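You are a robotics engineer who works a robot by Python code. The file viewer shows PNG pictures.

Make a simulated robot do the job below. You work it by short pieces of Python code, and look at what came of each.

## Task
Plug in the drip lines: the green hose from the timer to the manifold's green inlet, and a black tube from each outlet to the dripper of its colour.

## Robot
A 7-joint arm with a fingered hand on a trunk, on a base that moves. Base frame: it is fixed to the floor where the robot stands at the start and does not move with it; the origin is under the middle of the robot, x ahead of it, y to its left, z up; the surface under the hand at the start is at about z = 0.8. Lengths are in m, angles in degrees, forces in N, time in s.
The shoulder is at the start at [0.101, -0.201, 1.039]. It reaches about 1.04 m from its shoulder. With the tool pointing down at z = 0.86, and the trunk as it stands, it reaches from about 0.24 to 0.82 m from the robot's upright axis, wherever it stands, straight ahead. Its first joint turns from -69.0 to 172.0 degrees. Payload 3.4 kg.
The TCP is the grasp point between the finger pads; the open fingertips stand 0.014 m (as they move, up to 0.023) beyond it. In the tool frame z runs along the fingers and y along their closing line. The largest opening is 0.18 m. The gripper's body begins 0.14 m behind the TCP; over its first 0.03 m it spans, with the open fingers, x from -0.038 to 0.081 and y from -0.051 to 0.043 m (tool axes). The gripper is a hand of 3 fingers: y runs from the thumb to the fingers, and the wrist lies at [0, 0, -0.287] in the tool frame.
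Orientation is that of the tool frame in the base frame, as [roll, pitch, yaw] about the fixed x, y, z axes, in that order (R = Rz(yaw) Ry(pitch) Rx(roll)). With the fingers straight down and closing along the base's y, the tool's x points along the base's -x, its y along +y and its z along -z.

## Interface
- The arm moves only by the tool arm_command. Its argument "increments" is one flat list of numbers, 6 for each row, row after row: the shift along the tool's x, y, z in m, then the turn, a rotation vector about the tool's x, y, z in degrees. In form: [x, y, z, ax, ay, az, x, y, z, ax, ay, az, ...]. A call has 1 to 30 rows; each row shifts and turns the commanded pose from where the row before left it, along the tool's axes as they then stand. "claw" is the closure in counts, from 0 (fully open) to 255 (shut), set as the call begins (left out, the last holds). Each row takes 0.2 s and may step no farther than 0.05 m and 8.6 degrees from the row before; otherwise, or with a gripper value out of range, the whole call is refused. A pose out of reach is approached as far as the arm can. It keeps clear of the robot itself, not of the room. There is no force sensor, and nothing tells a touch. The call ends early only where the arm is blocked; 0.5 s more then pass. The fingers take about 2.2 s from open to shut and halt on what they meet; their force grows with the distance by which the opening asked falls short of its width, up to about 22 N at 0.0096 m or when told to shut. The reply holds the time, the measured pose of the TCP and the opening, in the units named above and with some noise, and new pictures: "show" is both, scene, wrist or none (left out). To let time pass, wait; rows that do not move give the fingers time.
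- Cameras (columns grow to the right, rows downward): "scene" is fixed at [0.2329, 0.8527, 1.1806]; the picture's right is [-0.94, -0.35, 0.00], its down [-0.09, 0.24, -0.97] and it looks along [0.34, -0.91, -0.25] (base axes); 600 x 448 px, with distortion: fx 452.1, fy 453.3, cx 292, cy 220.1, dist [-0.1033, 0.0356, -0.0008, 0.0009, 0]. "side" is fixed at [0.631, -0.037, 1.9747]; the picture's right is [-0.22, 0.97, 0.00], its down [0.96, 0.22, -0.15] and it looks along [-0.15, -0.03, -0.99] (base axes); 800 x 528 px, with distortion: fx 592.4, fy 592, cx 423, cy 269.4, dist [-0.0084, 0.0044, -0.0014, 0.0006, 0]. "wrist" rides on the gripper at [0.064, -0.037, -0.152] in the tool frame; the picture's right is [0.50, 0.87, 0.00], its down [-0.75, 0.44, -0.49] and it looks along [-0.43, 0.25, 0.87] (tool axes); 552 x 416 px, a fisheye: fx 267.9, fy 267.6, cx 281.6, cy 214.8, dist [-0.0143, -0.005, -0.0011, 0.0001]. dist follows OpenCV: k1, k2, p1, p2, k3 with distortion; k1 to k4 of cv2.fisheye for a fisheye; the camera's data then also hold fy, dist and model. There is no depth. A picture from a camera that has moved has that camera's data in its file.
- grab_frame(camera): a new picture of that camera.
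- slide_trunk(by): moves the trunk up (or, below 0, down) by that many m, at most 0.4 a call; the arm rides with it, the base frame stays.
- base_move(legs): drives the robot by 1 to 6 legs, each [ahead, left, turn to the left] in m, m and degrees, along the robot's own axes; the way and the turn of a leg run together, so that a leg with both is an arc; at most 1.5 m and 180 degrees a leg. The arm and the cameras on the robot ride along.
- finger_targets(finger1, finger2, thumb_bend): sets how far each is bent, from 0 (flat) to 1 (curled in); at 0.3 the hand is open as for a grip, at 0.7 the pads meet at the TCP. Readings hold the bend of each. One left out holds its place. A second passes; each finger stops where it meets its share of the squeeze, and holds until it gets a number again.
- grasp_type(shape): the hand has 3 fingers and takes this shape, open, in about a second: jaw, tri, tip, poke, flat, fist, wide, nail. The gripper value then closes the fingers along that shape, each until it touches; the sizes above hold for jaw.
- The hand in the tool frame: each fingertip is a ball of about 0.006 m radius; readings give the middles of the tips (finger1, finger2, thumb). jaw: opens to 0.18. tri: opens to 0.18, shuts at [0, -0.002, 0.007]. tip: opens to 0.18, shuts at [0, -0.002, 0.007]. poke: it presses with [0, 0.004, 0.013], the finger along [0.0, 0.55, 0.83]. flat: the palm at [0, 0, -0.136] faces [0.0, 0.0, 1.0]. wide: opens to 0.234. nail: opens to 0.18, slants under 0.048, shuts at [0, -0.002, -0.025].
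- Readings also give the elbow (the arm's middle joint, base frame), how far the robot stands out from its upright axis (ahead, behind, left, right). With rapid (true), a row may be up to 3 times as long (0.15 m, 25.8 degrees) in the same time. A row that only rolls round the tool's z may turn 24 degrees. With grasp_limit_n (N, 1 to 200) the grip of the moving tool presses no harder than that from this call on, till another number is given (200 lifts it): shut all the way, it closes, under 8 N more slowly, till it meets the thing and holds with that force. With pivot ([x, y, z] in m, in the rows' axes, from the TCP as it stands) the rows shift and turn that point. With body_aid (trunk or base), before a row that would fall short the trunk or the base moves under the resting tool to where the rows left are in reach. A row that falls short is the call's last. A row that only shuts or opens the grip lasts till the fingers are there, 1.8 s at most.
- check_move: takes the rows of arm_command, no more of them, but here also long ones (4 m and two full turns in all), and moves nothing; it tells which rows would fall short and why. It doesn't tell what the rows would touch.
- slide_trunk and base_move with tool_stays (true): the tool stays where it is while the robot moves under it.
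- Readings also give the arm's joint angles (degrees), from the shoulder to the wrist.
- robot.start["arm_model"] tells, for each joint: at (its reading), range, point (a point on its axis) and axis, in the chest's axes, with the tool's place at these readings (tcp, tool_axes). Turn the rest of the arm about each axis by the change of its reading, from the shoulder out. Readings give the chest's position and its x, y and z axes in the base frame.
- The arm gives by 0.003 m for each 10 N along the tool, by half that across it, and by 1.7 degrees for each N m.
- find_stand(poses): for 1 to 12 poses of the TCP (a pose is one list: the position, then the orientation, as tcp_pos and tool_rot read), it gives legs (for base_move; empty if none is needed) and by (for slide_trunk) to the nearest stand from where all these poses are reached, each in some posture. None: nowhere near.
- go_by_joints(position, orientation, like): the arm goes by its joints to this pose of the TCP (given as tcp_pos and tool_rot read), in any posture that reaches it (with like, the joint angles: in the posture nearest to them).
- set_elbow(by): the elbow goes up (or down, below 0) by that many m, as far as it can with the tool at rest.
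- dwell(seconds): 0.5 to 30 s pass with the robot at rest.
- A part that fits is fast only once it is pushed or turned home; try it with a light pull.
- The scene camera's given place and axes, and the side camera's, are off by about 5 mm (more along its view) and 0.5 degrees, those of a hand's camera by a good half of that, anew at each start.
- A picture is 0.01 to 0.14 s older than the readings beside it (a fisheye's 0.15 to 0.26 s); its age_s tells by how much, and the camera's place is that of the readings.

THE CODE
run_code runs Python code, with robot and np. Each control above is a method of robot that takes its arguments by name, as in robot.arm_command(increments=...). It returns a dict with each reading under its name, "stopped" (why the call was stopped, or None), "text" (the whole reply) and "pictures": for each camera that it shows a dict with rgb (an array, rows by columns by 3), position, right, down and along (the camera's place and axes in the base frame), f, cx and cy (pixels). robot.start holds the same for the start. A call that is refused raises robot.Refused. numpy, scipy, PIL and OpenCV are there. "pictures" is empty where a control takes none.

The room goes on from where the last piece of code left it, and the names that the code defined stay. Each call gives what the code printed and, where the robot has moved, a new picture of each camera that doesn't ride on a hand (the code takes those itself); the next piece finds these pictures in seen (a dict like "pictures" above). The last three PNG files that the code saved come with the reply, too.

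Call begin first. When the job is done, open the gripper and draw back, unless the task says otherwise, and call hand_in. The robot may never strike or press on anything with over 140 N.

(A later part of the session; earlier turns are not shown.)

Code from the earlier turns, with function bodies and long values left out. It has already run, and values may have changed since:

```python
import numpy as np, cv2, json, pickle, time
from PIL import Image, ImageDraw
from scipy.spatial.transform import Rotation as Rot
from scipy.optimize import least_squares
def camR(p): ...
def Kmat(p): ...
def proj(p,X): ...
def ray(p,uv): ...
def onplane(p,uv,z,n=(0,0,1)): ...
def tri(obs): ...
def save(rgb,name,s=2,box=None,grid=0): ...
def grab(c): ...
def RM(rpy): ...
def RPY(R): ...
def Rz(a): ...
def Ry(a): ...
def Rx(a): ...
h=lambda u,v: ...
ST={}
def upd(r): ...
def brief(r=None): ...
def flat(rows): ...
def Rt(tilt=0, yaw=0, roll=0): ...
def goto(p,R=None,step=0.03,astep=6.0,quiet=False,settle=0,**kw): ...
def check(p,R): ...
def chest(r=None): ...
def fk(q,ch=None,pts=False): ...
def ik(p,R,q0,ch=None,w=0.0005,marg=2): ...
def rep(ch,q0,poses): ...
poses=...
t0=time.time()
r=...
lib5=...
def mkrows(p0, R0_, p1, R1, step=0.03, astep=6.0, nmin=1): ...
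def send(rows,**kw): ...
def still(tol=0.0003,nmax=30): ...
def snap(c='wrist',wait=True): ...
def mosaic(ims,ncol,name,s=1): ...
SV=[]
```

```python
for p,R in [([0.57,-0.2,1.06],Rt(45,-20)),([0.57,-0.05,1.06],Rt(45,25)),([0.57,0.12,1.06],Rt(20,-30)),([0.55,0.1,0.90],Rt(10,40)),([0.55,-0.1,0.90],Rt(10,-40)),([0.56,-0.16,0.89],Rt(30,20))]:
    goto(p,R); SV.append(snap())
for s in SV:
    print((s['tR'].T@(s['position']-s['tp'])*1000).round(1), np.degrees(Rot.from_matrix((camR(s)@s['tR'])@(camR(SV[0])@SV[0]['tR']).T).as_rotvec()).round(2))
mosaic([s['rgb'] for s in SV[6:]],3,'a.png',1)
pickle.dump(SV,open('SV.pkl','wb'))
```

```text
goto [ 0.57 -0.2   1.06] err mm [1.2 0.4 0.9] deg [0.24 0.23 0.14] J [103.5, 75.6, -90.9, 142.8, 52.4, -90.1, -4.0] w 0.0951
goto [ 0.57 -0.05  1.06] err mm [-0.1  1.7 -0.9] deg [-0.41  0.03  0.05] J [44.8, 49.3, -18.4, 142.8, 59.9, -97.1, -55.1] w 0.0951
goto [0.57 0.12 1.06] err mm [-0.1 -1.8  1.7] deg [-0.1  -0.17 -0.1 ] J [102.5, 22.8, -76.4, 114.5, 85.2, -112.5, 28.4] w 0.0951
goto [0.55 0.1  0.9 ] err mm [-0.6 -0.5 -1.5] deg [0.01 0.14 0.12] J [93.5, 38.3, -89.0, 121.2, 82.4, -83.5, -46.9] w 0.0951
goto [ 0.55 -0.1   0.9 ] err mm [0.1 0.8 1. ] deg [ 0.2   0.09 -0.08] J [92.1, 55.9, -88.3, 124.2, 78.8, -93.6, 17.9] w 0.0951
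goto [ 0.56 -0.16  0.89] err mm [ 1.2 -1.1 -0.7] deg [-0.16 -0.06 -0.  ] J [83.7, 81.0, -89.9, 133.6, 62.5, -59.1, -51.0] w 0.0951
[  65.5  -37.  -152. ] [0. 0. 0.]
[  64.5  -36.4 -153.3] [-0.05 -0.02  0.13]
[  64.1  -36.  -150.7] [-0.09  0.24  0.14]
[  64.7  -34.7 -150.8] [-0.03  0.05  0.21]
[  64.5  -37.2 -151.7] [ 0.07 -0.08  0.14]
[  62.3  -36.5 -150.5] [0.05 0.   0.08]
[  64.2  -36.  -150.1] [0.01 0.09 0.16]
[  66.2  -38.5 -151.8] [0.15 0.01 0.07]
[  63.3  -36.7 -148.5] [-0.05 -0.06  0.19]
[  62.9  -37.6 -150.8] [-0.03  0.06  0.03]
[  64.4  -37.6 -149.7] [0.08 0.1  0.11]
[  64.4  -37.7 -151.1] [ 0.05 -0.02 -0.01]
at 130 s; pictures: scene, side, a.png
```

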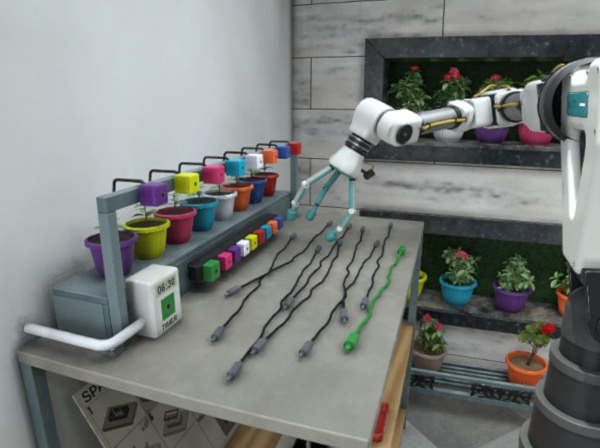

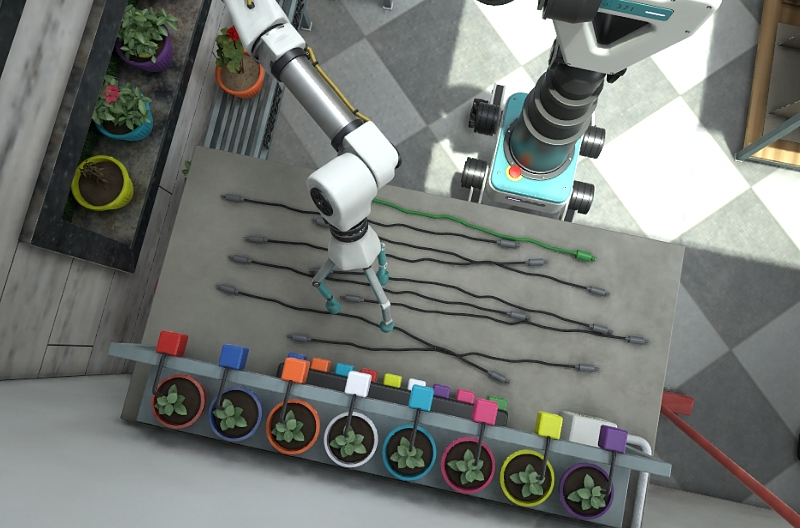

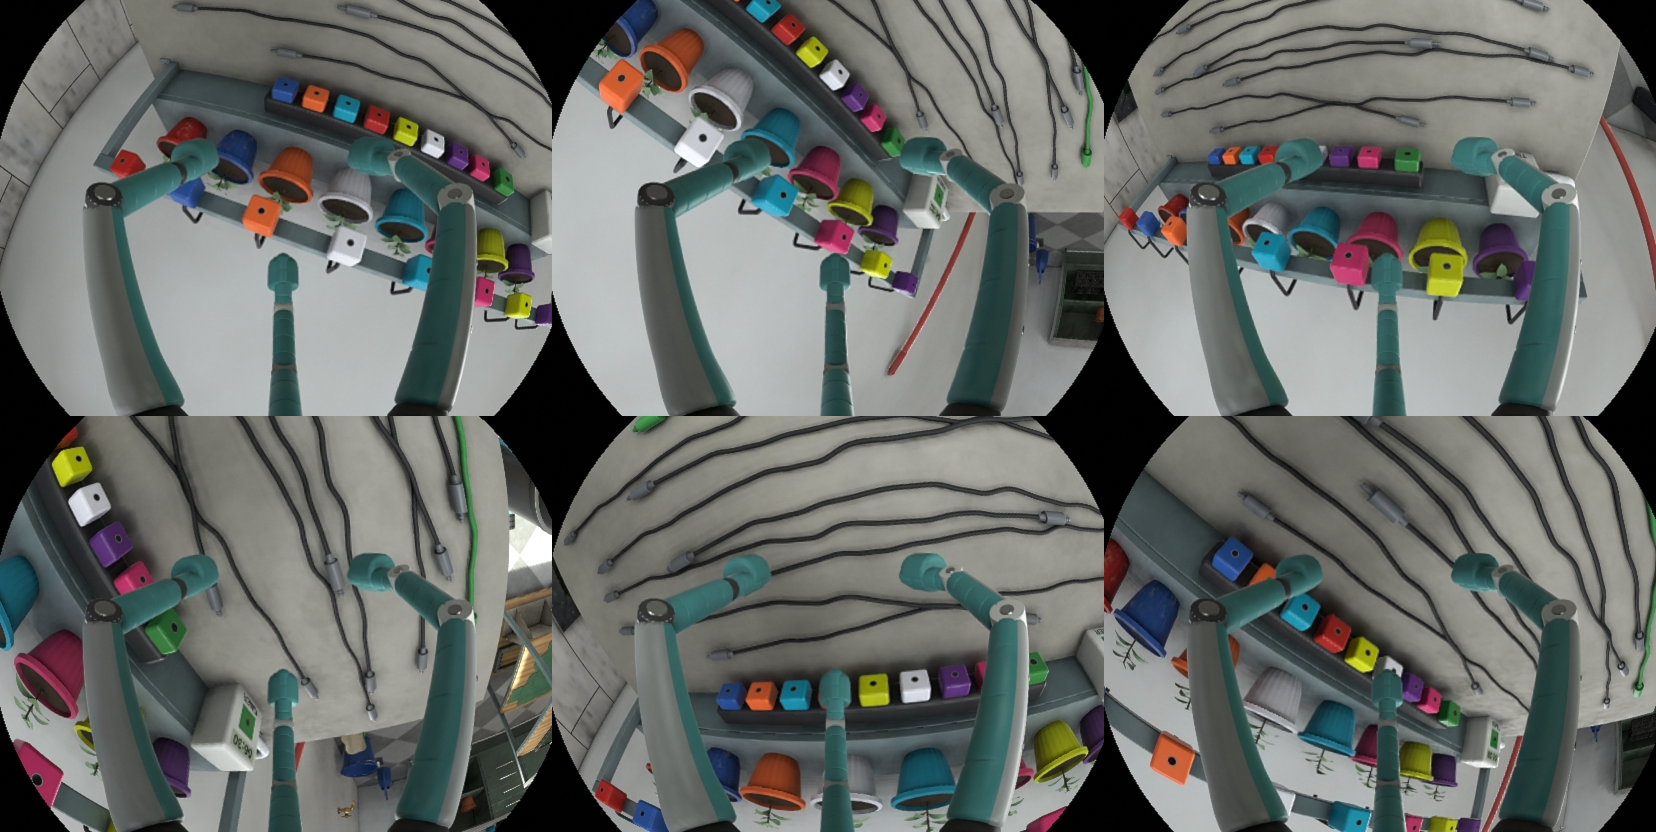

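```python
lib6 = r'''
from scipy import ndimage as ndi
def rectify(p,c,u,v,half=0.02,res=0.00025,hv=None):
    hv=hv or half
    a=np.arange(-half,half+1e-9,res); b=np.arange(-hv,hv+1e-9,res); A,B=np.meshgrid(a,b)
    X=np.array(c)+A.reshape(-1,1)*np.array(u)+B.reshape(-1,1)*np.array(v)
    uv=proj(p,X).astype(np.float32).reshape(A.shape+(2,))
    return cv2.remap(p['rgb'],uv[...,0],uv[...,1],cv2.INTER_CUBIC)
UY=np.array([0,-1.,0]); UZ=np.array([0,0,-1.])
def findhole(p,c,search=0.007,rad=0.0033):
    res=0.00025; half=search+0.008
    im=rectify(p,c,UY,UZ,half,res); g=im.max(2).astype(np.float32)
    n=int(0.0075/res); yy,xx=np.mgrid[-n:n+1,-n:n+1]*res; rr=np.hypot(xx,yy)
    T=ndi.gaussian_filter((rr>rad).astype(np.float32),0.0007/res)
    M=cv2.matchTemplate(g,T,cv2.TM_CCOEFF_NORMED)
    j,i=np.unravel_index(M.argmax(),M.shape); sc=M[j,i]
    if not(0<j<M.shape[0]-1 and 0<i<M.shape[1]-1): return None,0,im
    di=0.5*(M[j,i-1]-M[j,i+1])/(M[j,i-1]-2*sc+M[j,i+1]); dj=0.5*(M[j-1,i]-M[j+1,i])/(M[j-1,i]-2*sc+M[j+1,i])
    X=np.array(c)+((i+di+n)*res-half)*UY+((j+dj+n)*res-half)*UZ
    return X,sc,im
'''
open('lib6.py','w').write(lib6); exec(lib6)
MC=['pink','purple','white','yellow','red','cyan','orange','blue']; DC=['purple','yellow','pink','cyan','white','orange','blue','red']
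SK={'timer':np.array([0.6705,0.277,0.855]),'m_green':np.array([0.675,0.108,0.857])}
for i,c in enumerate(MC): SK['m_'+c]=np.array([0.676,0.0505-0.0444*i,0.858])
for i,c in enumerate(DC): SK['d_'+c]=np.array([0.676,0.266-0.0968*i,1.042])
rows=[]
for s in SV:
    row=[]
    for k,c in SK.items():
        row.append(cv2.resize(rectify(s,c,UY,UZ,0.022,0.0005),(88,88)))
    rows.append(np.hstack(row))
save(np.vstack(rows),'a.png',1)
```

```text
at 130 s; pictures: a.png
```

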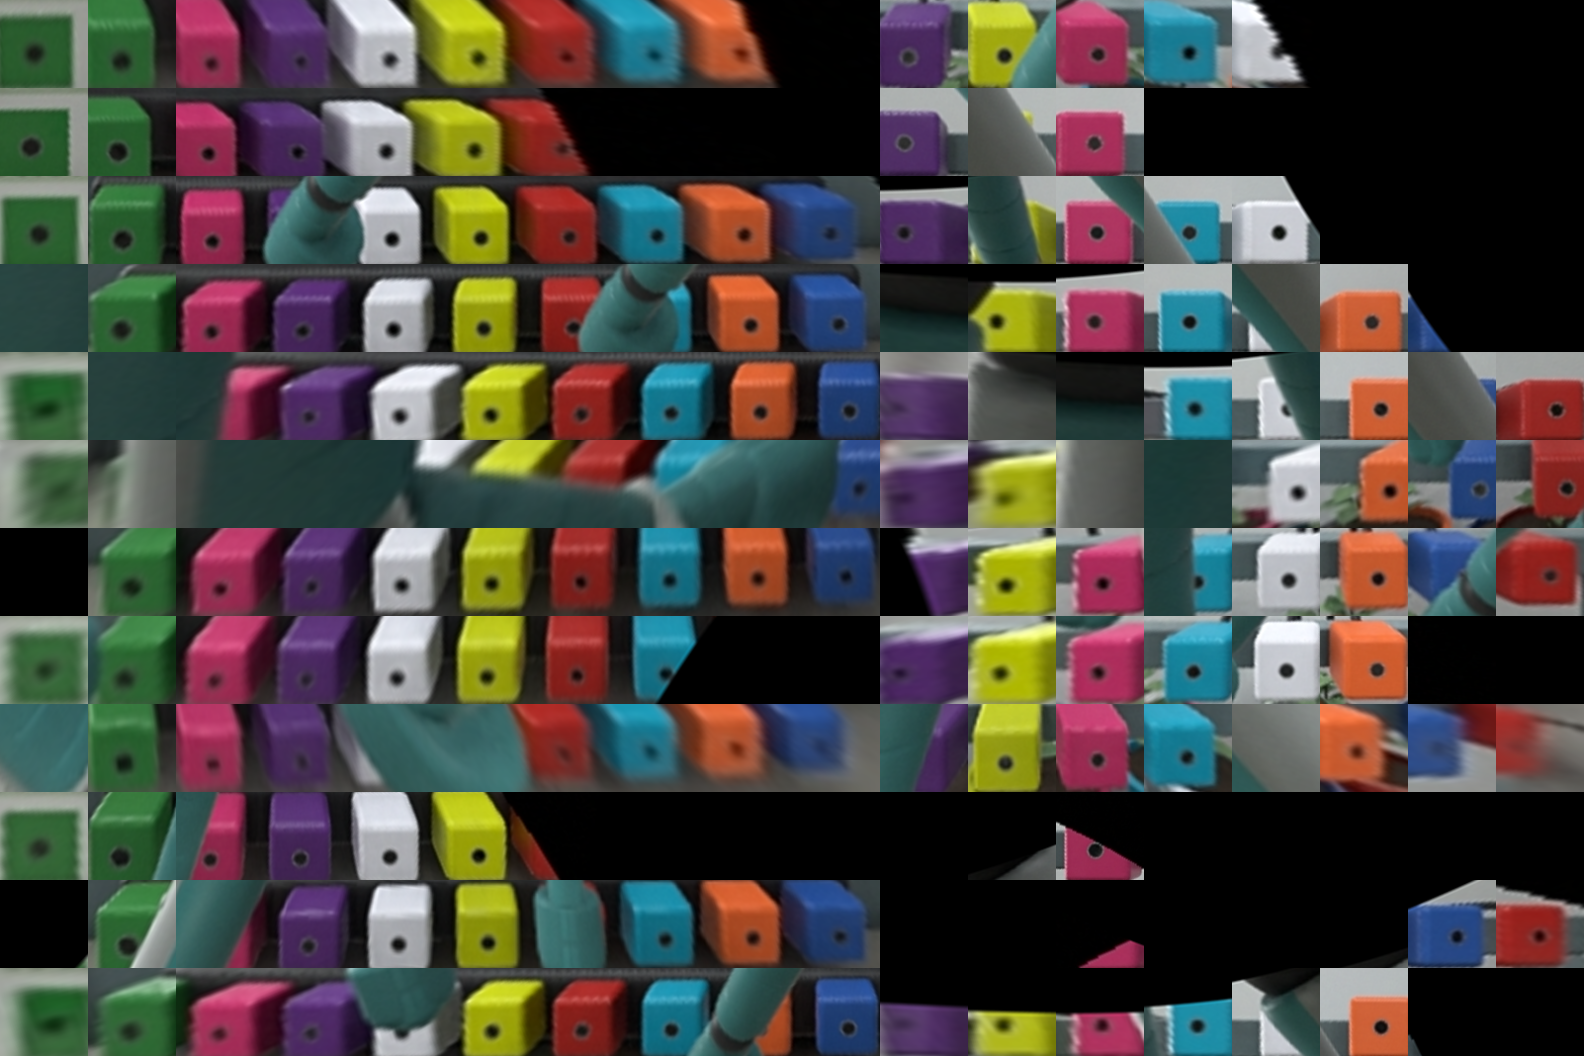

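```python
for k in SK:
    SK[k]=SK[k]+([0,0.002,-0.008] if k[0]=='m' else [0,0.002,-0.005])
def detect(views,search=0.011,th=0.8,cam=lambda s:s):
    O=[]
    for i,s in enumerate(views):
        for k,c in SK.items():
            d=c-s['position']
            if np.linalg.norm(d)>0.45 or d[0]/np.linalg.norm(d)<0.45: continue
            X,sc,im=findhole(cam(s),c,search)
            if X is not None and sc>th: O.append((i,k,proj(cam(s),X)[0],sc))
    return O
O=detect(SV,th=0.75); print(len(O)); 
from collections import Counter; print(Counter(k for _,k,_,_ in O))
keys=list(SK)
C0=camR(SV[0])@SV[0]['tR']; c0=np.array([0.064,-0.037,-0.152])
def cam_given(s,x):
    q=dict(s); R=Rot.from_rotvec(x[3:6]).as_matrix()@camR(s)
    q['position']=np.array(s['position'])+camR(s).T@x[:3]; q['right'],q['down'],q['along']=R; return q
def cam_tcp(s,x):
    q=dict(s); q['position']=s['tp']+s['tR']@c0; q['right'],q['down'],q['along']=C0@s['tR'].T; return cam_given(q,x)
for name,cf in [('given',cam_given),('tcp',cam_tcp)]:
    def f(x):
        cs=[cf(s,x) for s in SV]; P=x[6:].reshape(-1,3)
        return np.concatenate([proj(cs[i],P[keys.index(k)])[0]-uv for i,k,uv,_ in O])
    r=least_squares(f,np.r_[np.zeros(6),np.ravel([SK[k] for k in keys])],loss='soft_l1',f_scale=0.3,x_scale=0.001)
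    print(name,r.x[:3]*1000,np.degrees(r.x[3:6]),'rms',np.sqrt(np.mean(r.fun**2)),'med',np.median(abs(r.fun)))
    print({k:tuple(np.round(p,4)) for k,p in zip(keys,r.x[6:].reshape(-1,3).tolist())}) if 0 else None
    if name=='given': xg=r.x; 
    e=r.fun.reshape(-1,2)
    for i in range(len(SV)): print(i,np.median([e[j] for j,o in enumerate(O) if o[0]==i],0).round(2),end=';')
    print()
for k,p in zip(keys,xg[6:].reshape(-1,3)): print(k,p)
```

```text
106
Counter({'m_purple': 10, 'm_pink': 9, 'm_yellow': 9, 'm_green': 8, 'd_pink': 8, 'm_white': 8, 'd_cyan': 7, 'm_red': 6, 'm_blue': 6, 'd_orange': 6, 'd_yellow': 5, 'm_cyan': 5, 'm_orange': 5, 'timer': 4, 'd_purple': 3, 'd_white': 3, 'd_red': 3, 'd_blue': 1})
given [-1.2283 -2.0208 -1.3397] [-0.0307 -0.2402 -0.0769] rms 0.46629639954574265 med 0.28050703199548366
0 [0.41 0.21];1 [-0.33 -0.32];2 [ 0.09 -0.14];3 [-1.14 -0.05];4 [-0.35 -0.29];numpy/_core/fromnumeric.py:3860: RuntimeWarning: Mean of empty slice.
  return _methods._mean(a, axis=axis, dtype=dtype,
numpy/_core/_methods.py:144: RuntimeWarning: invalid value encountered in scalar divide
  ret = ret.dtype.type(ret / rcount)
5 nan;6 [ 0.08 -0.39];7 [0.05 0.59];8 [-0.13  0.11];9 [-0.08 -0.05];10 [0.29 0.33];11 [0.77 0.41];
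tcp [-1.1935 -0.9989 -1.8098] [-0.1766 -0.0596  0.0234] rms 0.4014833554969173 med 0.19844133768904726
0 [ 1.1  -0.21];1 [-0.18  0.21];2 [-0.01 -0.12];3 [0.28 0.17];4 [-0.14  0.  ];5 nan;6 [-0.31  0.05];7 [-0.25 -0.18];8 [0.41 0.05];9 [-0.44 -0.03];10 [-0.21 -0.27];11 [0.37 0.2 ];
timer [0.6733 0.2831 0.8435]
m_green [0.6754 0.1122 0.8441]
m_pink [0.6765 0.0532 0.844 ]
m_purple [0.6772 0.0075 0.8439]
m_white [ 0.6777 -0.0383  0.8442]
m_yellow [ 0.6789 -0.0844  0.8439]
m_red [ 0.6796 -0.1306  0.8441]
m_cyan [ 0.6806 -0.1768  0.8442]
m_orange [ 0.681  -0.2222  0.8443]
m_blue [ 0.6824 -0.2686  0.844 ]
d_purple [0.6724 0.2729 1.0346]
d_yellow [0.6732 0.172  1.0343]
d_pink [0.6757 0.0725 1.0342]
d_cyan [ 0.6771 -0.0275  1.0343]
d_white [ 0.6794 -0.1274  1.0343]
d_orange [ 0.6819 -0.2274  1.0341]
d_blue [ 0.6676 -0.311   1.0345]
d_red [ 0.6839 -0.4269  1.0345]
at 130 s; pictures: none, as the robot has not moved
```

```python
PV=[]
goto([0.5,0.1,0.95],Rt(0,30),claw=60)
for p,R in [([0.40,0.22,0.87],Rt(0,60)),([0.39,0.20,0.855],Rt(0,100)),([0.44,0.27,0.86],Rt(0,20))]:
    print(check(p,R)[:60]); goto(p,R); PV.append(snap())
mosaic([s['rgb'] for s in PV],2,'a.png',1.5)
```

```text
goto [0.5  0.1  0.95] err mm [0.4 1.2 0.9] deg [ 0.27 -0.07 -0.2 ] J [101.3, 34.3, -87.3, 121.0, 97.7, -92.6, -33.0] w 0.1392
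every row is in reach
fingertips at the last pose, as now be
goto [0.4  0.22 0.87] err mm [-2.6 -1.  -0.2] deg [-0.31  0.06  0.2 ] J [94.5, 18.1, -93.4, 127.8, 87.6, -87.9, -40.4] w 0.1392
every row is in reach
fingertips at the last pose, as now be
goto [0.39  0.2   0.855] err mm [ 1.  -0.1 -0.8] deg [0.03 0.41 0.  ] J [93.9, 21.3, -95.8, 130.8, 85.5, -85.8, -80.4] w 0.1392
every row is in reach
fingertips at the last pose, as now be
goto [0.44 0.27 0.86] err mm [-0.4 -1.8  0.5] deg [ 0.2  -0.25  0.3 ] J [93.0, 11.1, -93.2, 115.5, 86.5, -87.6, -5.8] w 0.1392
at 146 s; pictures: scene, side, a.png
```

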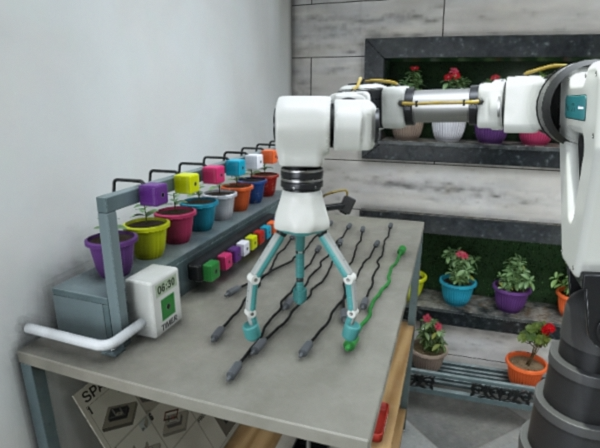

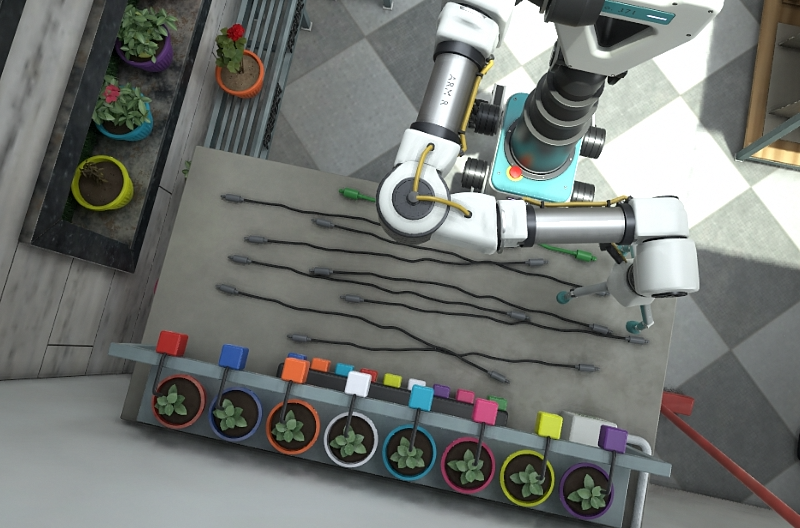

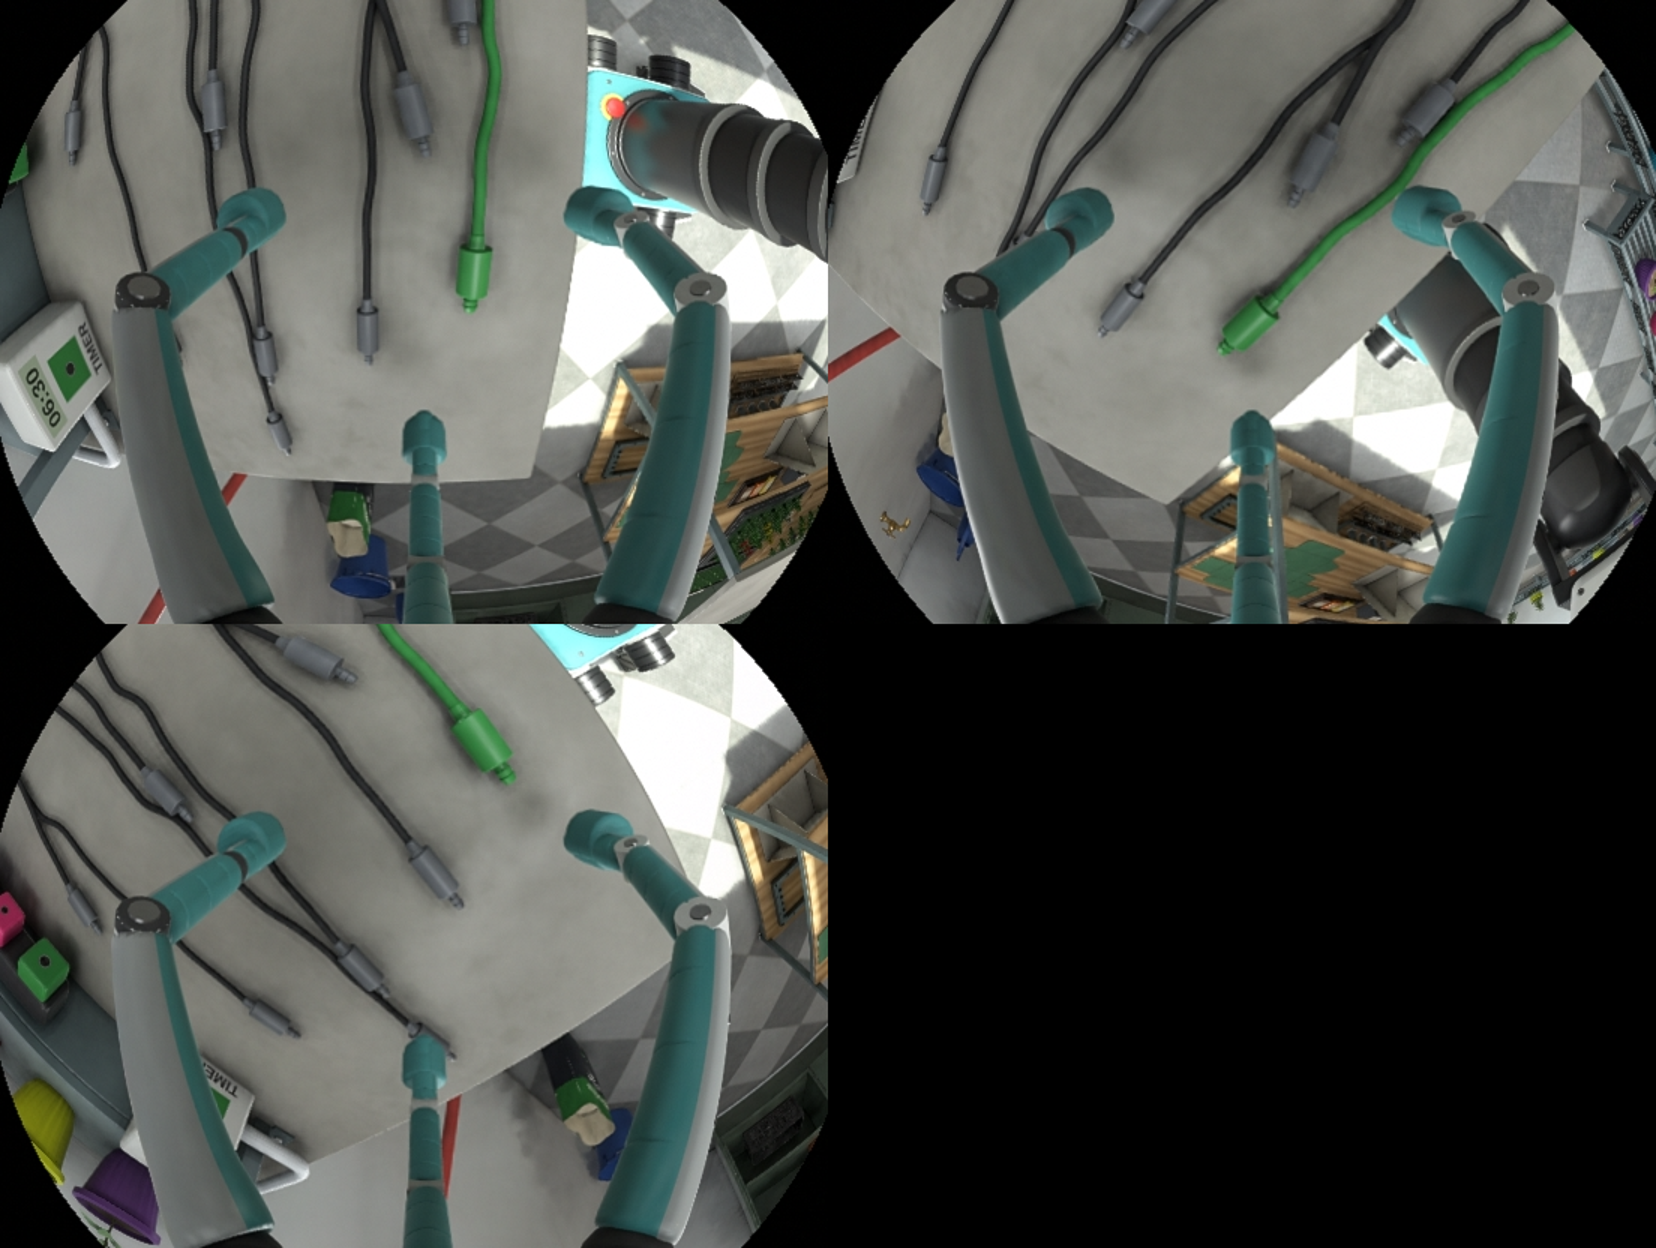

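```python
def avgpose(s):
    # mean of the two noisy pose sources, as a camera pose (nominal mount)
    Ra=camR(s); Rb=CN@s['tR'].T
    R=Rot.from_matrix(np.array([Ra,Rb])).mean().as_matrix()
    return (np.array(s['position'])+s['tp']+s['tR']@cN)/2,R
ALL=SV+PV
CN=Rot.from_matrix(np.array([camR(s)@s['tR'] for s in ALL])).mean().as_matrix()
cN=np.mean([s['tR'].T@(s['position']-s['tp']) for s in ALL],0); print(cN,CN)
cN=np.array([0.064,-0.037,-0.152])
def mkcam(s,he,d=np.zeros(6)):
    p,R=avgpose(s); q=dict(s)
    tR=R.T@CN; tp=p-tR@cN   # tool pose
    tR=Rot.from_rotvec(d[3:]).as_matrix()@tR; tp=tp+d[:3]
    q['position']=tp+tR@(cN+he[:3]); q['right'],q['down'],q['along']=Rot.from_rotvec(he[3:]).as_matrix()@CN@tR.T
    q['tp2']=tp; q['tR2']=tR
    return q
def layout(g):
    x0,y0,yaw,zm,zd,pm,pd,ym,yg,yt,xt,xm=g; u=np.array([-np.sin(yaw),np.cos(yaw),0]); n=np.array([np.cos(yaw),np.sin(yaw),0]); o=np.array([x0,y0,0])
    L={'timer':o+u*yt+n*xt+[0,0,zm],'m_green':o+u*yg+n*xm+[0,0,zm]}
    for i,c in enumerate(MC): L['m_'+c]=o+u*(ym-pm*i)+n*xm+[0,0,zm]
    for i,c in enumerate(DC): L['d_'+c]=o-u*pd*i+[0,0,zd]
    return L
g0=np.array([0.6722,0.2727,0.0175,0.844,1.0343,0.046,0.1,-0.219,-0.1605,0.0104,0.001,0])
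SK=layout(g0); O=detect(SV,search=0.005,th=0.7); print(len(O))
def f(x):
    L=layout(x[6:18]); D=x[18:].reshape(-1,6); cs=[mkcam(s,x[:6],d) for s,d in zip(SV,D)]
    return np.r_[np.concatenate([proj(cs[i],L[k])[0]-uv for i,k,uv,_ in O])/0.15,(D[:,:3]/0.0005).ravel(),(D[:,3:]/0.001).ravel(),x[:3]/0.003,x[3:6]/0.005]
r=least_squares(f,np.r_[np.zeros(6),g0,np.zeros(6*len(SV))],loss='soft_l1',f_scale=2,x_scale=0.001)
HE=r.x[:6]; G=r.x[6:18]; SK=layout(G)
print(HE[:3]*1000,np.degrees(HE[3:]),G,np.degrees(G[2]),np.median(abs(r.fun[:2*len(O)]))*0.15)
cov=np.linalg.inv(r.jac.T@r.jac); print(np.sqrt(np.diag(cov))[:18]*1000)
print((r.x[18:].reshape(-1,6)*1000).round(1))
cs=[mkcam(s,HE) for s in PV]
ims=[]
for c in [(0.367,0.228),(0.43,0.265)]:
    for s in cs: ims.append(rectify(s,[c[0],c[1],0.812],[0,1,0],[1,0,0],0.05,0.0002,0.03))
mosaic(ims,3,'a.png',1)
```

```text
[ 0.0642 -0.0368 -0.1509] [[ 0.4999  0.8661 -0.0001]
 [-0.7539  0.4351 -0.4922]
 [-0.4263  0.2461  0.8705]]
103
[ 1.2221 -1.3721 -0.3188] [-0.1366 -0.152  -0.1027] [ 0.6725  0.2728  0.0166  0.8445  1.0347  0.046   0.1    -0.2193 -0.1603  0.0097 -0.0001  0.0002] 0.9489781635242364 0.03080410871628203
[0.5171 0.4596 0.7749 0.9374 0.8214 0.5836 0.5052 0.533  0.8365 0.8667 0.8625 0.0428 0.0858 0.2149 0.184  0.19   0.3206 0.2043]
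[[ 0.   0.6 -0.7  0.2  0.4  0.6]
 [-0.  -0.4  0.4  0.2  0.1 -0.8]
 [-0.   0.3 -0.2 -0.6  0.3 -1.7]
 [ 0.4 -0.3 -0.  -0.7 -0.2 -0.5]
 [-0.1 -0.4 -0.2 -0.1  0.1  0.2]
 [ 0.5  0.6  0.7 -0.1 -0.1  0.2]
 [-0.2 -0.2 -0.4 -0.   0.8 -0.3]
 [-0.  -0.3  0.3  0.2 -0.5  0.9]
 [-0.1  0.1  0.   0.5  0.2 -0.1]
 [ 0.2 -0.2  0.5 -0.5 -0.3  0.3]
 [-0.1 -0.1 -0.5 -0.1 -0.8 -0.4]
 [-0.6  0.3  0.1  1.2  0.1  1.3]]
at 146 s; pictures: a.png
```

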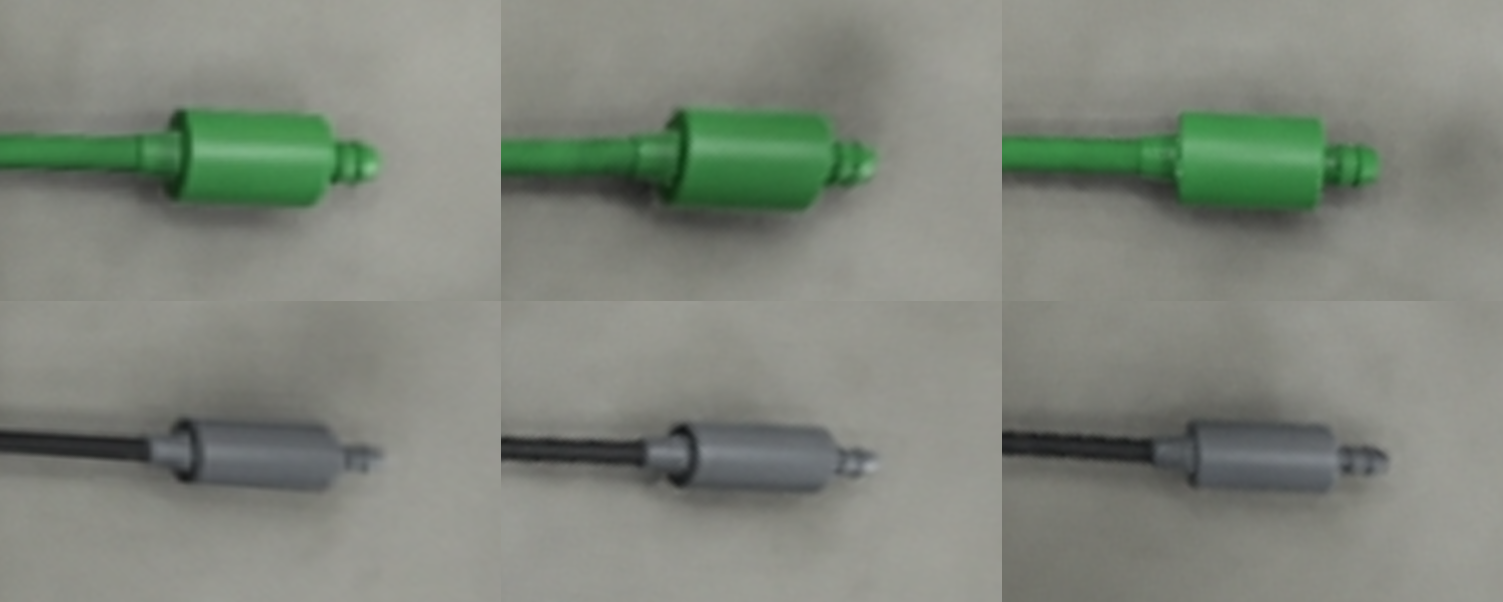

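```python
pickle.dump(dict(HE=HE,G=G,SK=SK,CN=CN,cN=cN),open('cal.pkl','wb'))
goto([0.40,0.36,1.0],Rt(0,60))
ims=[];ims2=[]
for b in [0.0,0.15,0.3,0.5,0.6,0.7,0.8,0.9,1.0]:
    r=upd(robot.finger_targets(finger1=b,finger2=0.55,thumb_bend=0.55)); r=upd(robot.dwell(seconds=1)); print(b,r['bend'],r['fingertips'][0], np.hypot(*r['fingertips'][0][:2]).round(4))
    w=grab('wrist'); s=grab('scene'); ims.append(w['rgb'])
    u=proj(s,ST['p'])[0].astype(int); ims2.append(s['rgb'][u[1]-150:u[1]+30,u[0]-110:u[0]+130])
mosaic(ims,3,'a.png',1); mosaic(ims2,3,'b.png',2.2)
```

```text
goto [0.4  0.36 1.  ] err mm [ 0.6  1.6 -1.1] deg [-0.05 -0.09 -0.2 ] J [102.6, -3.5, -79.7, 105.2, 99.9, -97.6, -39.9] w 0.1392
0.0 [0.0, 0.55, 0.55] [0.1193, 0.0692, -0.0153] 0.1379
0.15 [0.15, 0.55, 0.55] [0.102, 0.0588, -0.0024] 0.1177
0.3 [0.3, 0.55, 0.55] [0.0845, 0.048, 0.0062] 0.0972
0.5 [0.5, 0.55, 0.55] [0.0439, 0.0257, 0.008] 0.0509
0.6 [0.6, 0.55, 0.55] [0.0245, 0.0147, 0.0068] 0.0286
0.7 [0.7, 0.55, 0.55] [0.0062, 0.0025, 0.0066] 0.0067
0.8 [0.8, 0.55, 0.55] [-0.0187, -0.01, -0.0139] 0.0212
0.9 [0.9, 0.55, 0.55] [-0.0326, -0.0191, -0.0409] 0.0378
1.0 [1.0, 0.55, 0.55] [-0.0385, -0.0217, -0.0711] 0.0442
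at 167 s; pictures: scene, side, a.png, b.png
```

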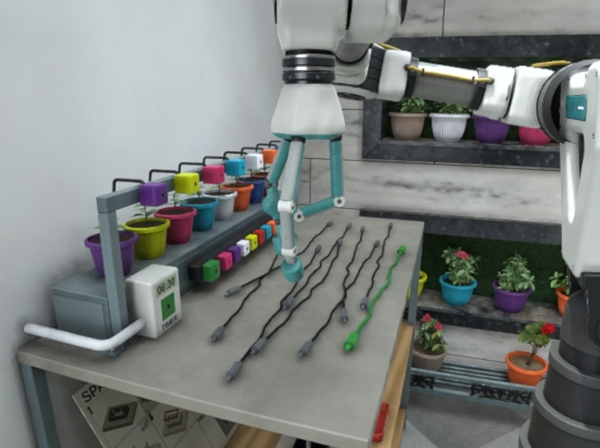

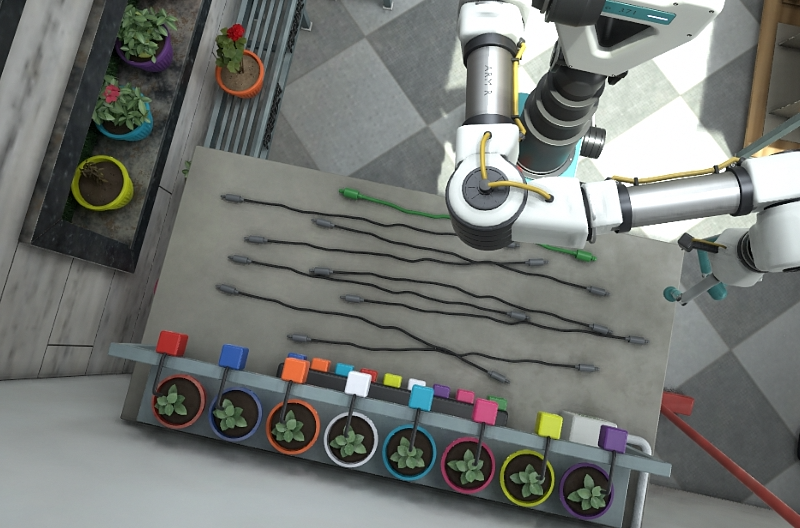

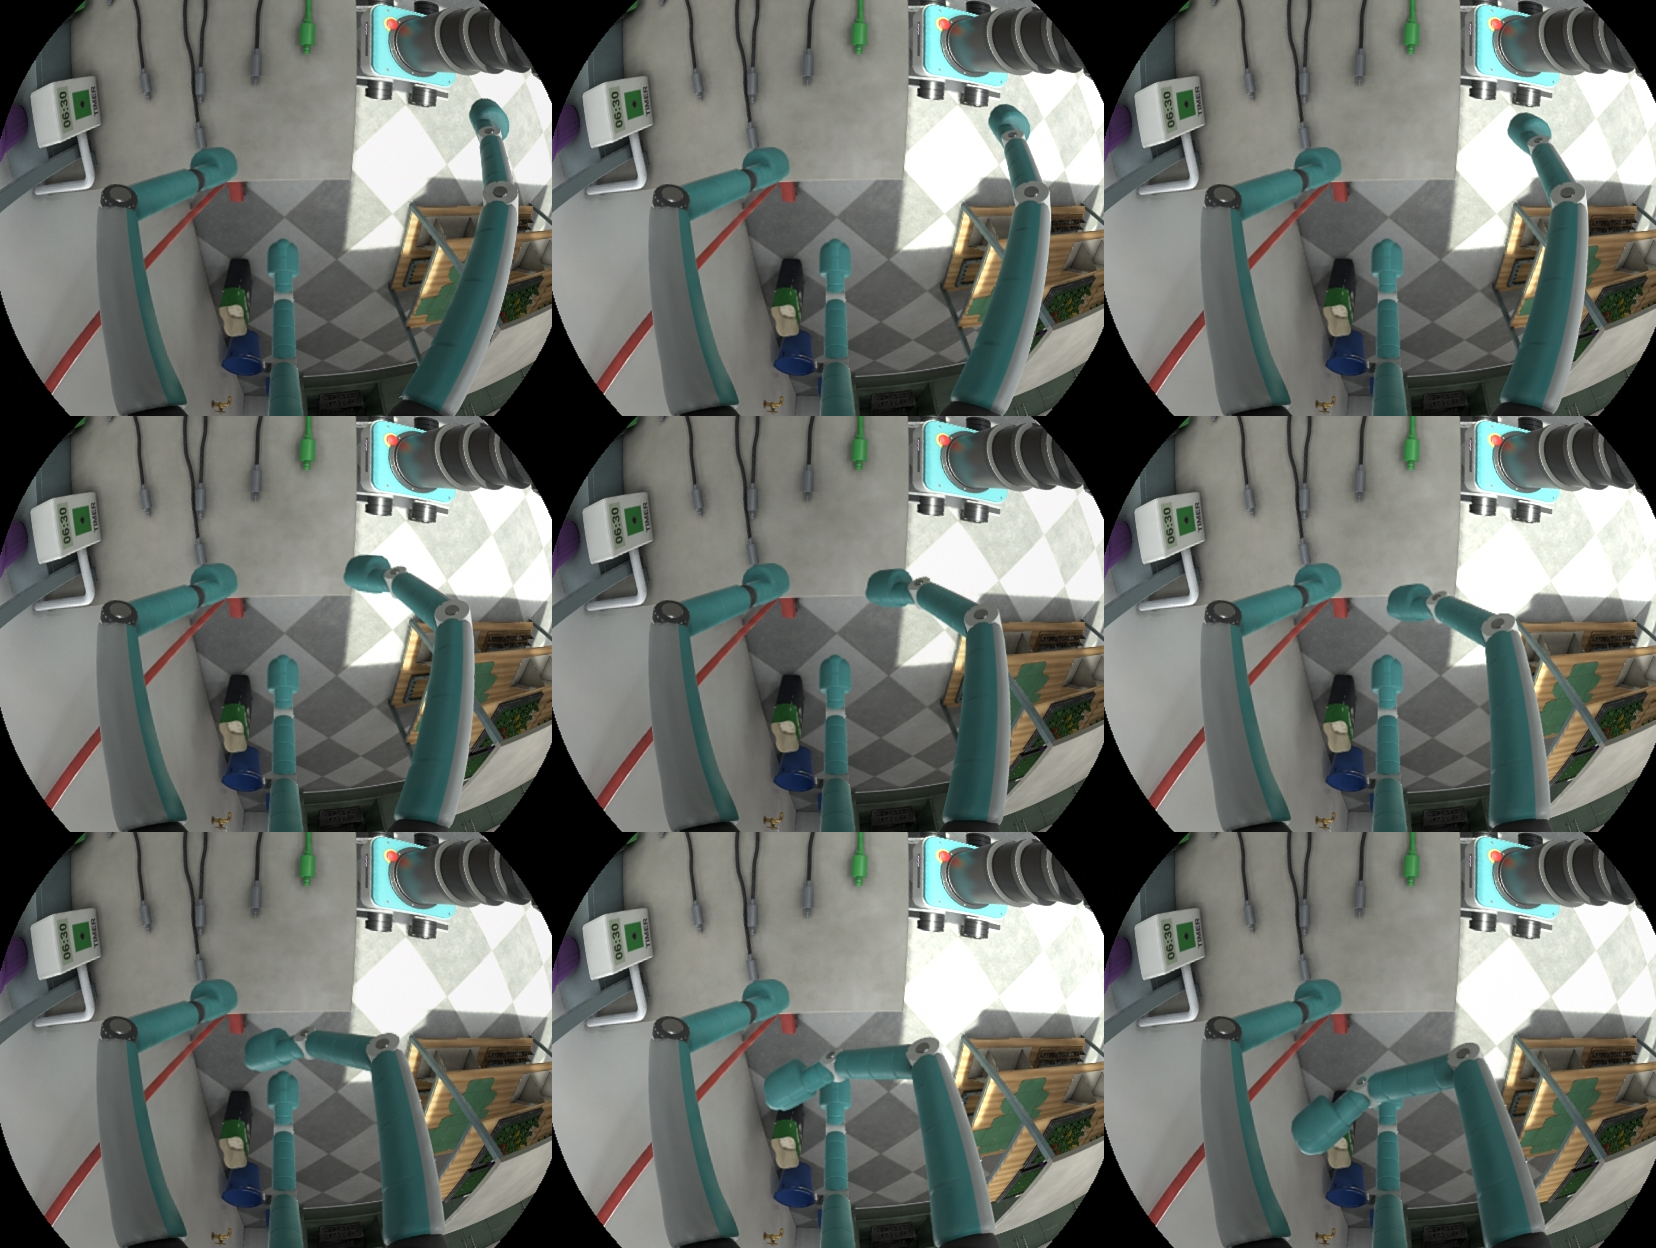

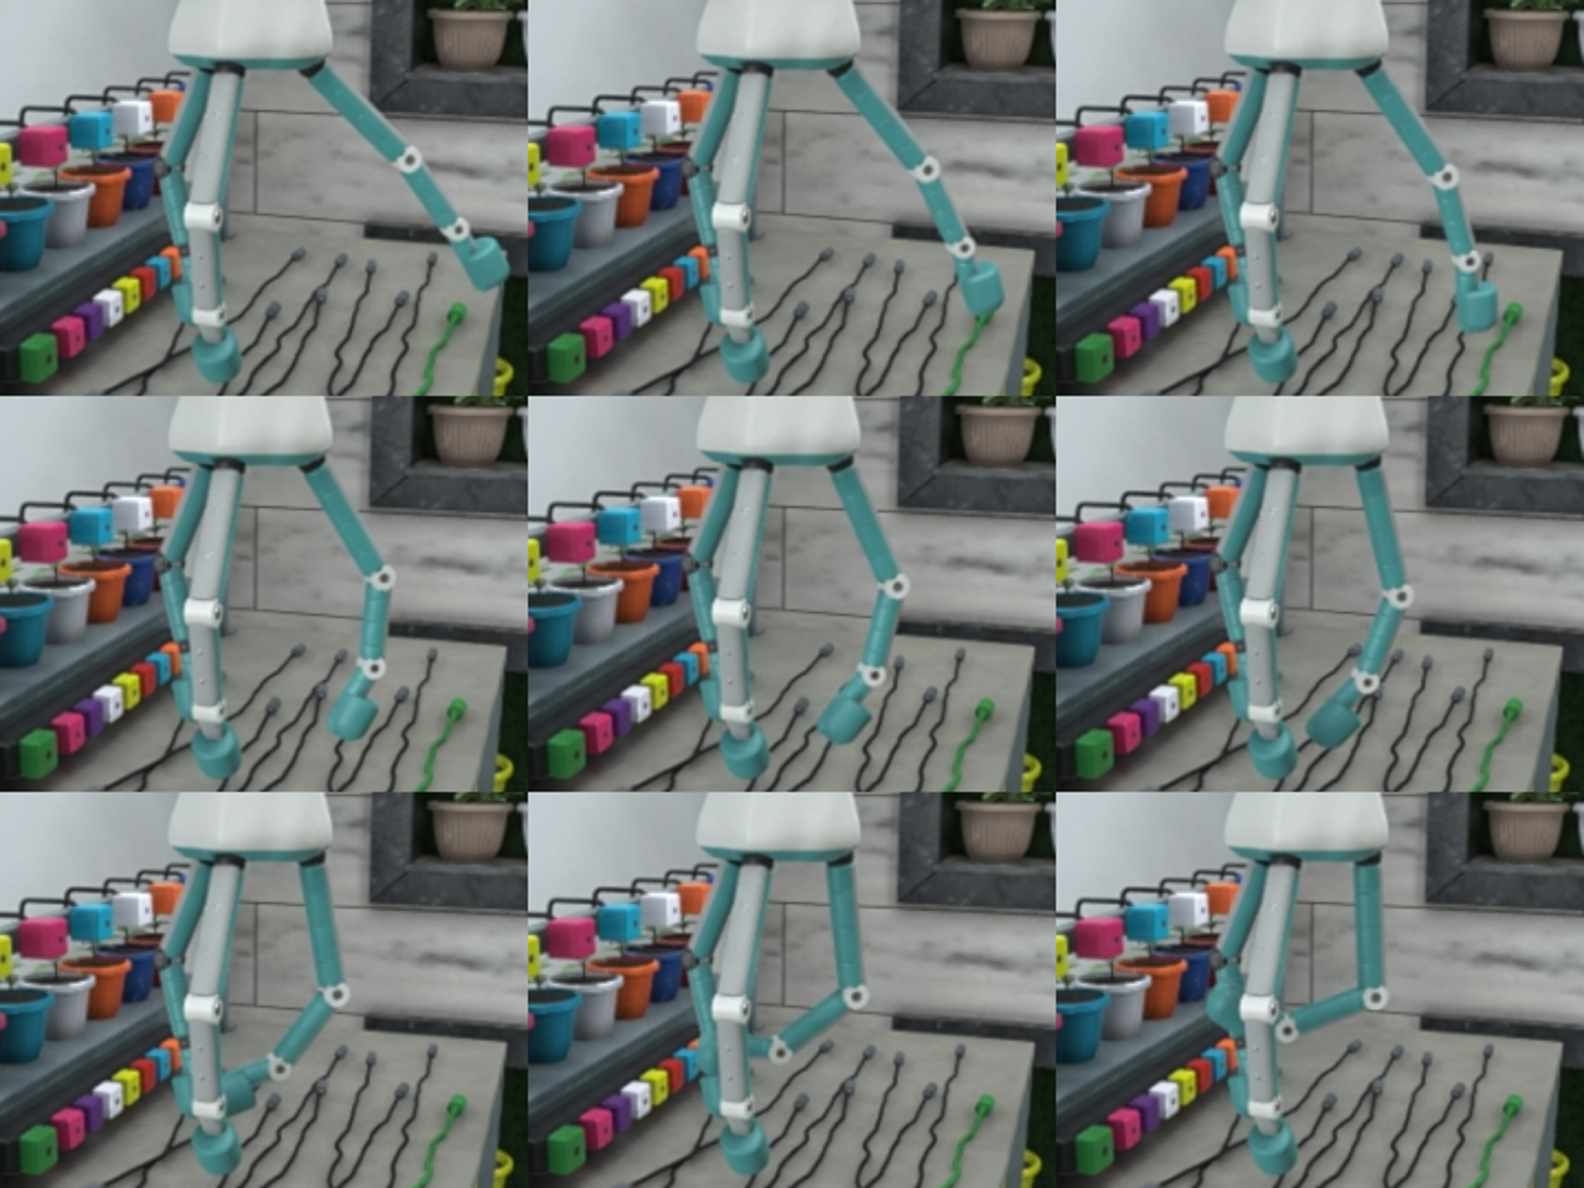

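```python
lib7 = r'''
PL={'g':dict(R=0.009,L=0.028,rb=0.0038,Lb=0.011,rt=0.0046,Lt=0.008),'k':dict(R=0.0065,L=0.028,rb=0.0027,Lb=0.011,rt=0.0034,Lt=0.008)}
def axis_of(yaw,pit): return np.array([np.cos(yaw)*np.cos(pit),np.sin(yaw)*np.cos(pit),np.sin(pit)])
def unit(v): v=np.array(v,float); return v/np.linalg.norm(v)
def contour(cam,c,a,m):
    # c = middle of the body, a = unit axis toward the barb. returns 3D points, 3D outward directions, weights
    v=unit(c-cam['position']); n=unit(np.cross(a,v)); t=np.cross(a,n)
    if t@v>0: t=-t      # t points to the side that the camera sees
    P=[];N=[];W=[];h=m['L']/2
    for sg in(1,-1):
        for s in np.linspace(-h+0.002,h-0.002,12): P.append(c+a*s+sg*m['R']*n); N.append(sg*n); W.append(1)
        for s in np.linspace(0.005,0.008,3): P.append(c+a*(h+s)+sg*m['rb']*n); N.append(sg*n); W.append(1)
        for s in np.linspace(0.003,0.006,2): P.append(c-a*(h+s)+sg*m['rt']*n); N.append(sg*n); W.append(.5)
    for e in(1,-1):
        for ph in np.radians([-62,-50,-38,-25,-12,0,12,25,38,50,62]):
            d=np.cos(ph)*t+np.sin(ph)*n
            if e*(a@v)<0:   # this end faces the camera
                if abs(ph)>0.6: P.append(c+e*a*h+m['R']*(-np.cos(ph)*t+np.sin(ph)*n)); N.append(('rim',e,np.cross(a,-np.cos(ph)*t+np.sin(ph)*n))); W.append(.5)
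                P.append(c+e*a*h+m['R']*d); N.append(('rim',e,np.cross(a,d))); W.append(.5)
            elif abs(ph)>0.4: P.append(c+e*a*h+m['R']*d); N.append(('rim',e,np.cross(a,d))); W.append(1)
    sg=1 if a@v>0 else -1
    P.append(c+a*(h+m['Lb'])+sg*t*m['rb']*0.45); N.append(('rim',1,n)); W.append(1.5)
    P=np.array(P); uv=proj(cam,P)
    T=np.array([x[2] if isinstance(x,tuple) else a for x in N]); tt=proj(cam,P+T*1e-4)-uv; tt/=np.linalg.norm(tt,axis=1)[:,None]+1e-12
    return uv,np.c_[-tt[:,1],tt[:,0]],np.array(W)
def tealmask(rgb):
    h=cv2.cvtColor(rgb,cv2.COLOR_RGB2HSV); m=((h[...,0]>=80)&(h[...,0]<=95)&(h[...,1]>70)).astype(np.uint8)
    m=cv2.morphologyEx(m,cv2.MORPH_OPEN,np.ones((3,3),np.uint8)); return cv2.dilate(m,np.ones((5,5),np.uint8))>0
def edges(cam,uv,nn,rng):
    if '_f' not in cam:
        cam['_f']=np.sqrt(cam['rgb'].astype(np.float32)/255)*255; cam['_m']=tealmask(cam['rgb'])
    ts=np.arange(-rng-0.75,rng+0.76,0.25); tg=np.c_[nn[:,1],-nn[:,0]]; acc=0
    for o in(-0.7,0,0.7):
        Q=(uv[:,None]+o*tg[:,None]+ts[None,:,None]*nn[:,None]).astype(np.float32)
        acc=acc+cv2.remap(cam['_f'],Q[...,0],Q[...,1],cv2.INTER_CUBIC)
    g=np.linalg.norm(acc[:,4:]-acc[:,:-4],axis=2)/3; tt=ts[2:-2]
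    gw=g*np.exp(-0.5*(tt/(rng*0.9))**2)[None]
    pk=np.zeros_like(g,bool); pk[:,1:-1]=(g[:,1:-1]>=g[:,:-2])&(g[:,1:-1]>=g[:,2:])
    j=np.argmax(gw*pk,1); i=np.arange(len(uv)); ok=pk[i,j]; j=np.clip(j,1,len(tt)-2)
    den=g[i,j-1]-2*g[i,j]+g[i,j+1]; off=tt[j]+0.25*np.clip(0.5*(g[i,j-1]-g[i,j+1])/np.minimum(den,-1e-6),-1,1)
    H,Wd=cam['_m'].shape; ui=np.clip(np.round(uv).astype(int),0,[Wd-1,H-1])
    ok&=~cam['_m'][ui[:,1],ui[:,0]]&(uv[:,0]>2)&(uv[:,0]<Wd-3)&(uv[:,1]>2)&(uv[:,1]<H-3)
    return uv+off[:,None]*nn,ok*np.clip(g[i,j]/12,0,1)
def fitplug(cams,c,a,kind,sig=(0.01,0.01,0.01,0.5,0.5),rngs=(4,3,2,1.5,1.2),prior=None,free=()):
    m=dict(PL[kind]); x=np.r_[c,np.arctan2(a[1],a[0]),np.arcsin(a[2]),[m[k] for k in free]]; x0=x.copy()
    if prior is not None: x0[:5]=np.r_[prior[0],x[3]+np.angle(np.exp(1j*(np.arctan2(prior[1][1],prior[1][0])-x[3]))),np.arcsin(prior[1][2])]
    sg=np.r_[sig,[0.003]*len(free)]
    def con(cam,x):
        mm=dict(m); mm.update(zip(free,x[5:])); return contour(cam,x[:3],axis_of(x[3],x[4]),mm)
    for rng in rngs:
        J=[];b=[];wt=[]
        for cam in cams:
            uv,nn,W=con(cam,x); E,w=edges(cam,uv,nn,rng); Jc=np.zeros((len(uv),len(x)))
            for k in range(len(x)):
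                dx=np.zeros(len(x)); dx[k]=1e-6; u2=con(cam,x+dx)[0]
                if len(u2)==len(uv): Jc[:,k]=((u2-uv)*nn).sum(1)/1e-6
            J.append(Jc); b.append(((E-uv)*nn).sum(1)); wt.append(w*W)
        J=np.vstack(J); b=np.concatenate(b); wt=np.concatenate(wt); d=np.zeros(len(x)); s=max(0.35,rng/4)
        for it in range(8):
            e=b-J@d; w=wt/(1+(e/(s*(3 if it==0 else 1)))**2)/0.35**2
            H=J.T@(J*w[:,None])+np.diag(1/sg**2); d=np.linalg.solve(H,J.T@(w*b)+(x0-x)/sg**2)
        x=x+d
    e=b-J@d
    return dict(c=x[:3],a=axis_of(x[3],x[4]),yaw=np.degrees(x[3]),pit=np.degrees(x[4]),sd=np.sqrt(np.diag(np.linalg.inv(H))),inl=float((wt*(abs(e)<0.5)).sum()/len(cams)),x=x,kind=kind)
def overlay(cam,F,half=45,s=5,extra=(),ctr=None):
    u=proj(cam,F['c'] if ctr is None else ctr)[0]; x0,y0=int(u[0])-half,int(u[1])-half
    im=save(cam['rgb'],None,s,(x0,y0,x0+2*half,y0+2*half)); d=ImageDraw.Draw(im)
    if F is not None:
        uv,_,_=contour(cam,F['c'],F['a'],PL[F['kind']])
        for q in uv:
            X,Y=(q[0]-x0+.5)*s,(q[1]-y0+.5)*s; d.ellipse([X-1,Y-1,X+1,Y+1],fill=(255,0,0))
    for P in extra:
        q=proj(cam,P)[0]; X,Y=(q[0]-x0+.5)*s,(q[1]-y0+.5)*s; d.line([X-5,Y,X+5,Y],fill=(255,255,0)); d.line([X,Y-5,X,Y+5],fill=(255,255,0))
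    return np.array(im)
def pf(F,name=''): print(name,'c',F['c'].round(4),'yaw %.1f pit %.1f'%(F['yaw'],F['pit']),'sd',(F['sd'][:3]*1000).round(2),np.degrees(F['sd'][3:5]).round(1),'inl %.0f'%F['inl'])
'''
open('lib7.py','w').write(lib7); exec(lib7)
ims=[]
for c,k in [((0.3675,0.228,0.812),'g'),((0.431,0.267,0.810),'k')]:
    F=fitplug(cs,np.array(c),axis_of(np.radians(88),0),k,free=('R','L','rb','Lb','rt')); pf(F); print(F['x'][5:]*1000)
    for cam in cs:
        pf(fitplug([cam],F['c'],F['a'],k),' single'); ims.append(overlay(cam,F))
mosaic(ims,3,'a.png',1)
```

```text
c [0.3688 0.2266 0.8114] yaw 87.3 pit 0.7 sd [0.06 0.09 0.24] [0.2 0.6] inl 38
[ 8.9216 27.4586  4.0613  9.323   4.1029]
 single c [0.369  0.2248 0.8146] yaw 88.3 pit -5.2 sd [0.2  0.65 1.38] [0.4 1. ] inl 43
 single c [0.3673 0.2276 0.8073] yaw 88.1 pit -0.8 sd [0.4  0.52 1.06] [0.4 0.8] inl 44
 single c [0.3689 0.2261 0.8111] yaw 88.6 pit -9.5 sd [0.12 0.19 0.97] [0.3 1.2] inl 41
 c [0.4312 0.2666 0.8094] yaw 87.3 pit 0.3 sd [0.04 0.13 0.26] [0.2 0.8] inl 39
[ 6.7632 26.7203  2.7482 12.6683  1.3554]
 single c [0.4309 0.2662 0.8101] yaw 87.1 pit -2.7 sd [0.27 1.07 1.74] [0.3 1. ] inl 45
 single c [0.4315 0.2594 0.8182] yaw 88.2 pit -5.7 sd [0.1  1.19 1.74] [0.3 0.8] inl 41
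 single c [0.4291 0.2626 0.8213] yaw 85.2 pit -12.3 sd [0.3  0.49 1.51] [0.3 0.9] inl 42
at 167 s; pictures: a.png
```

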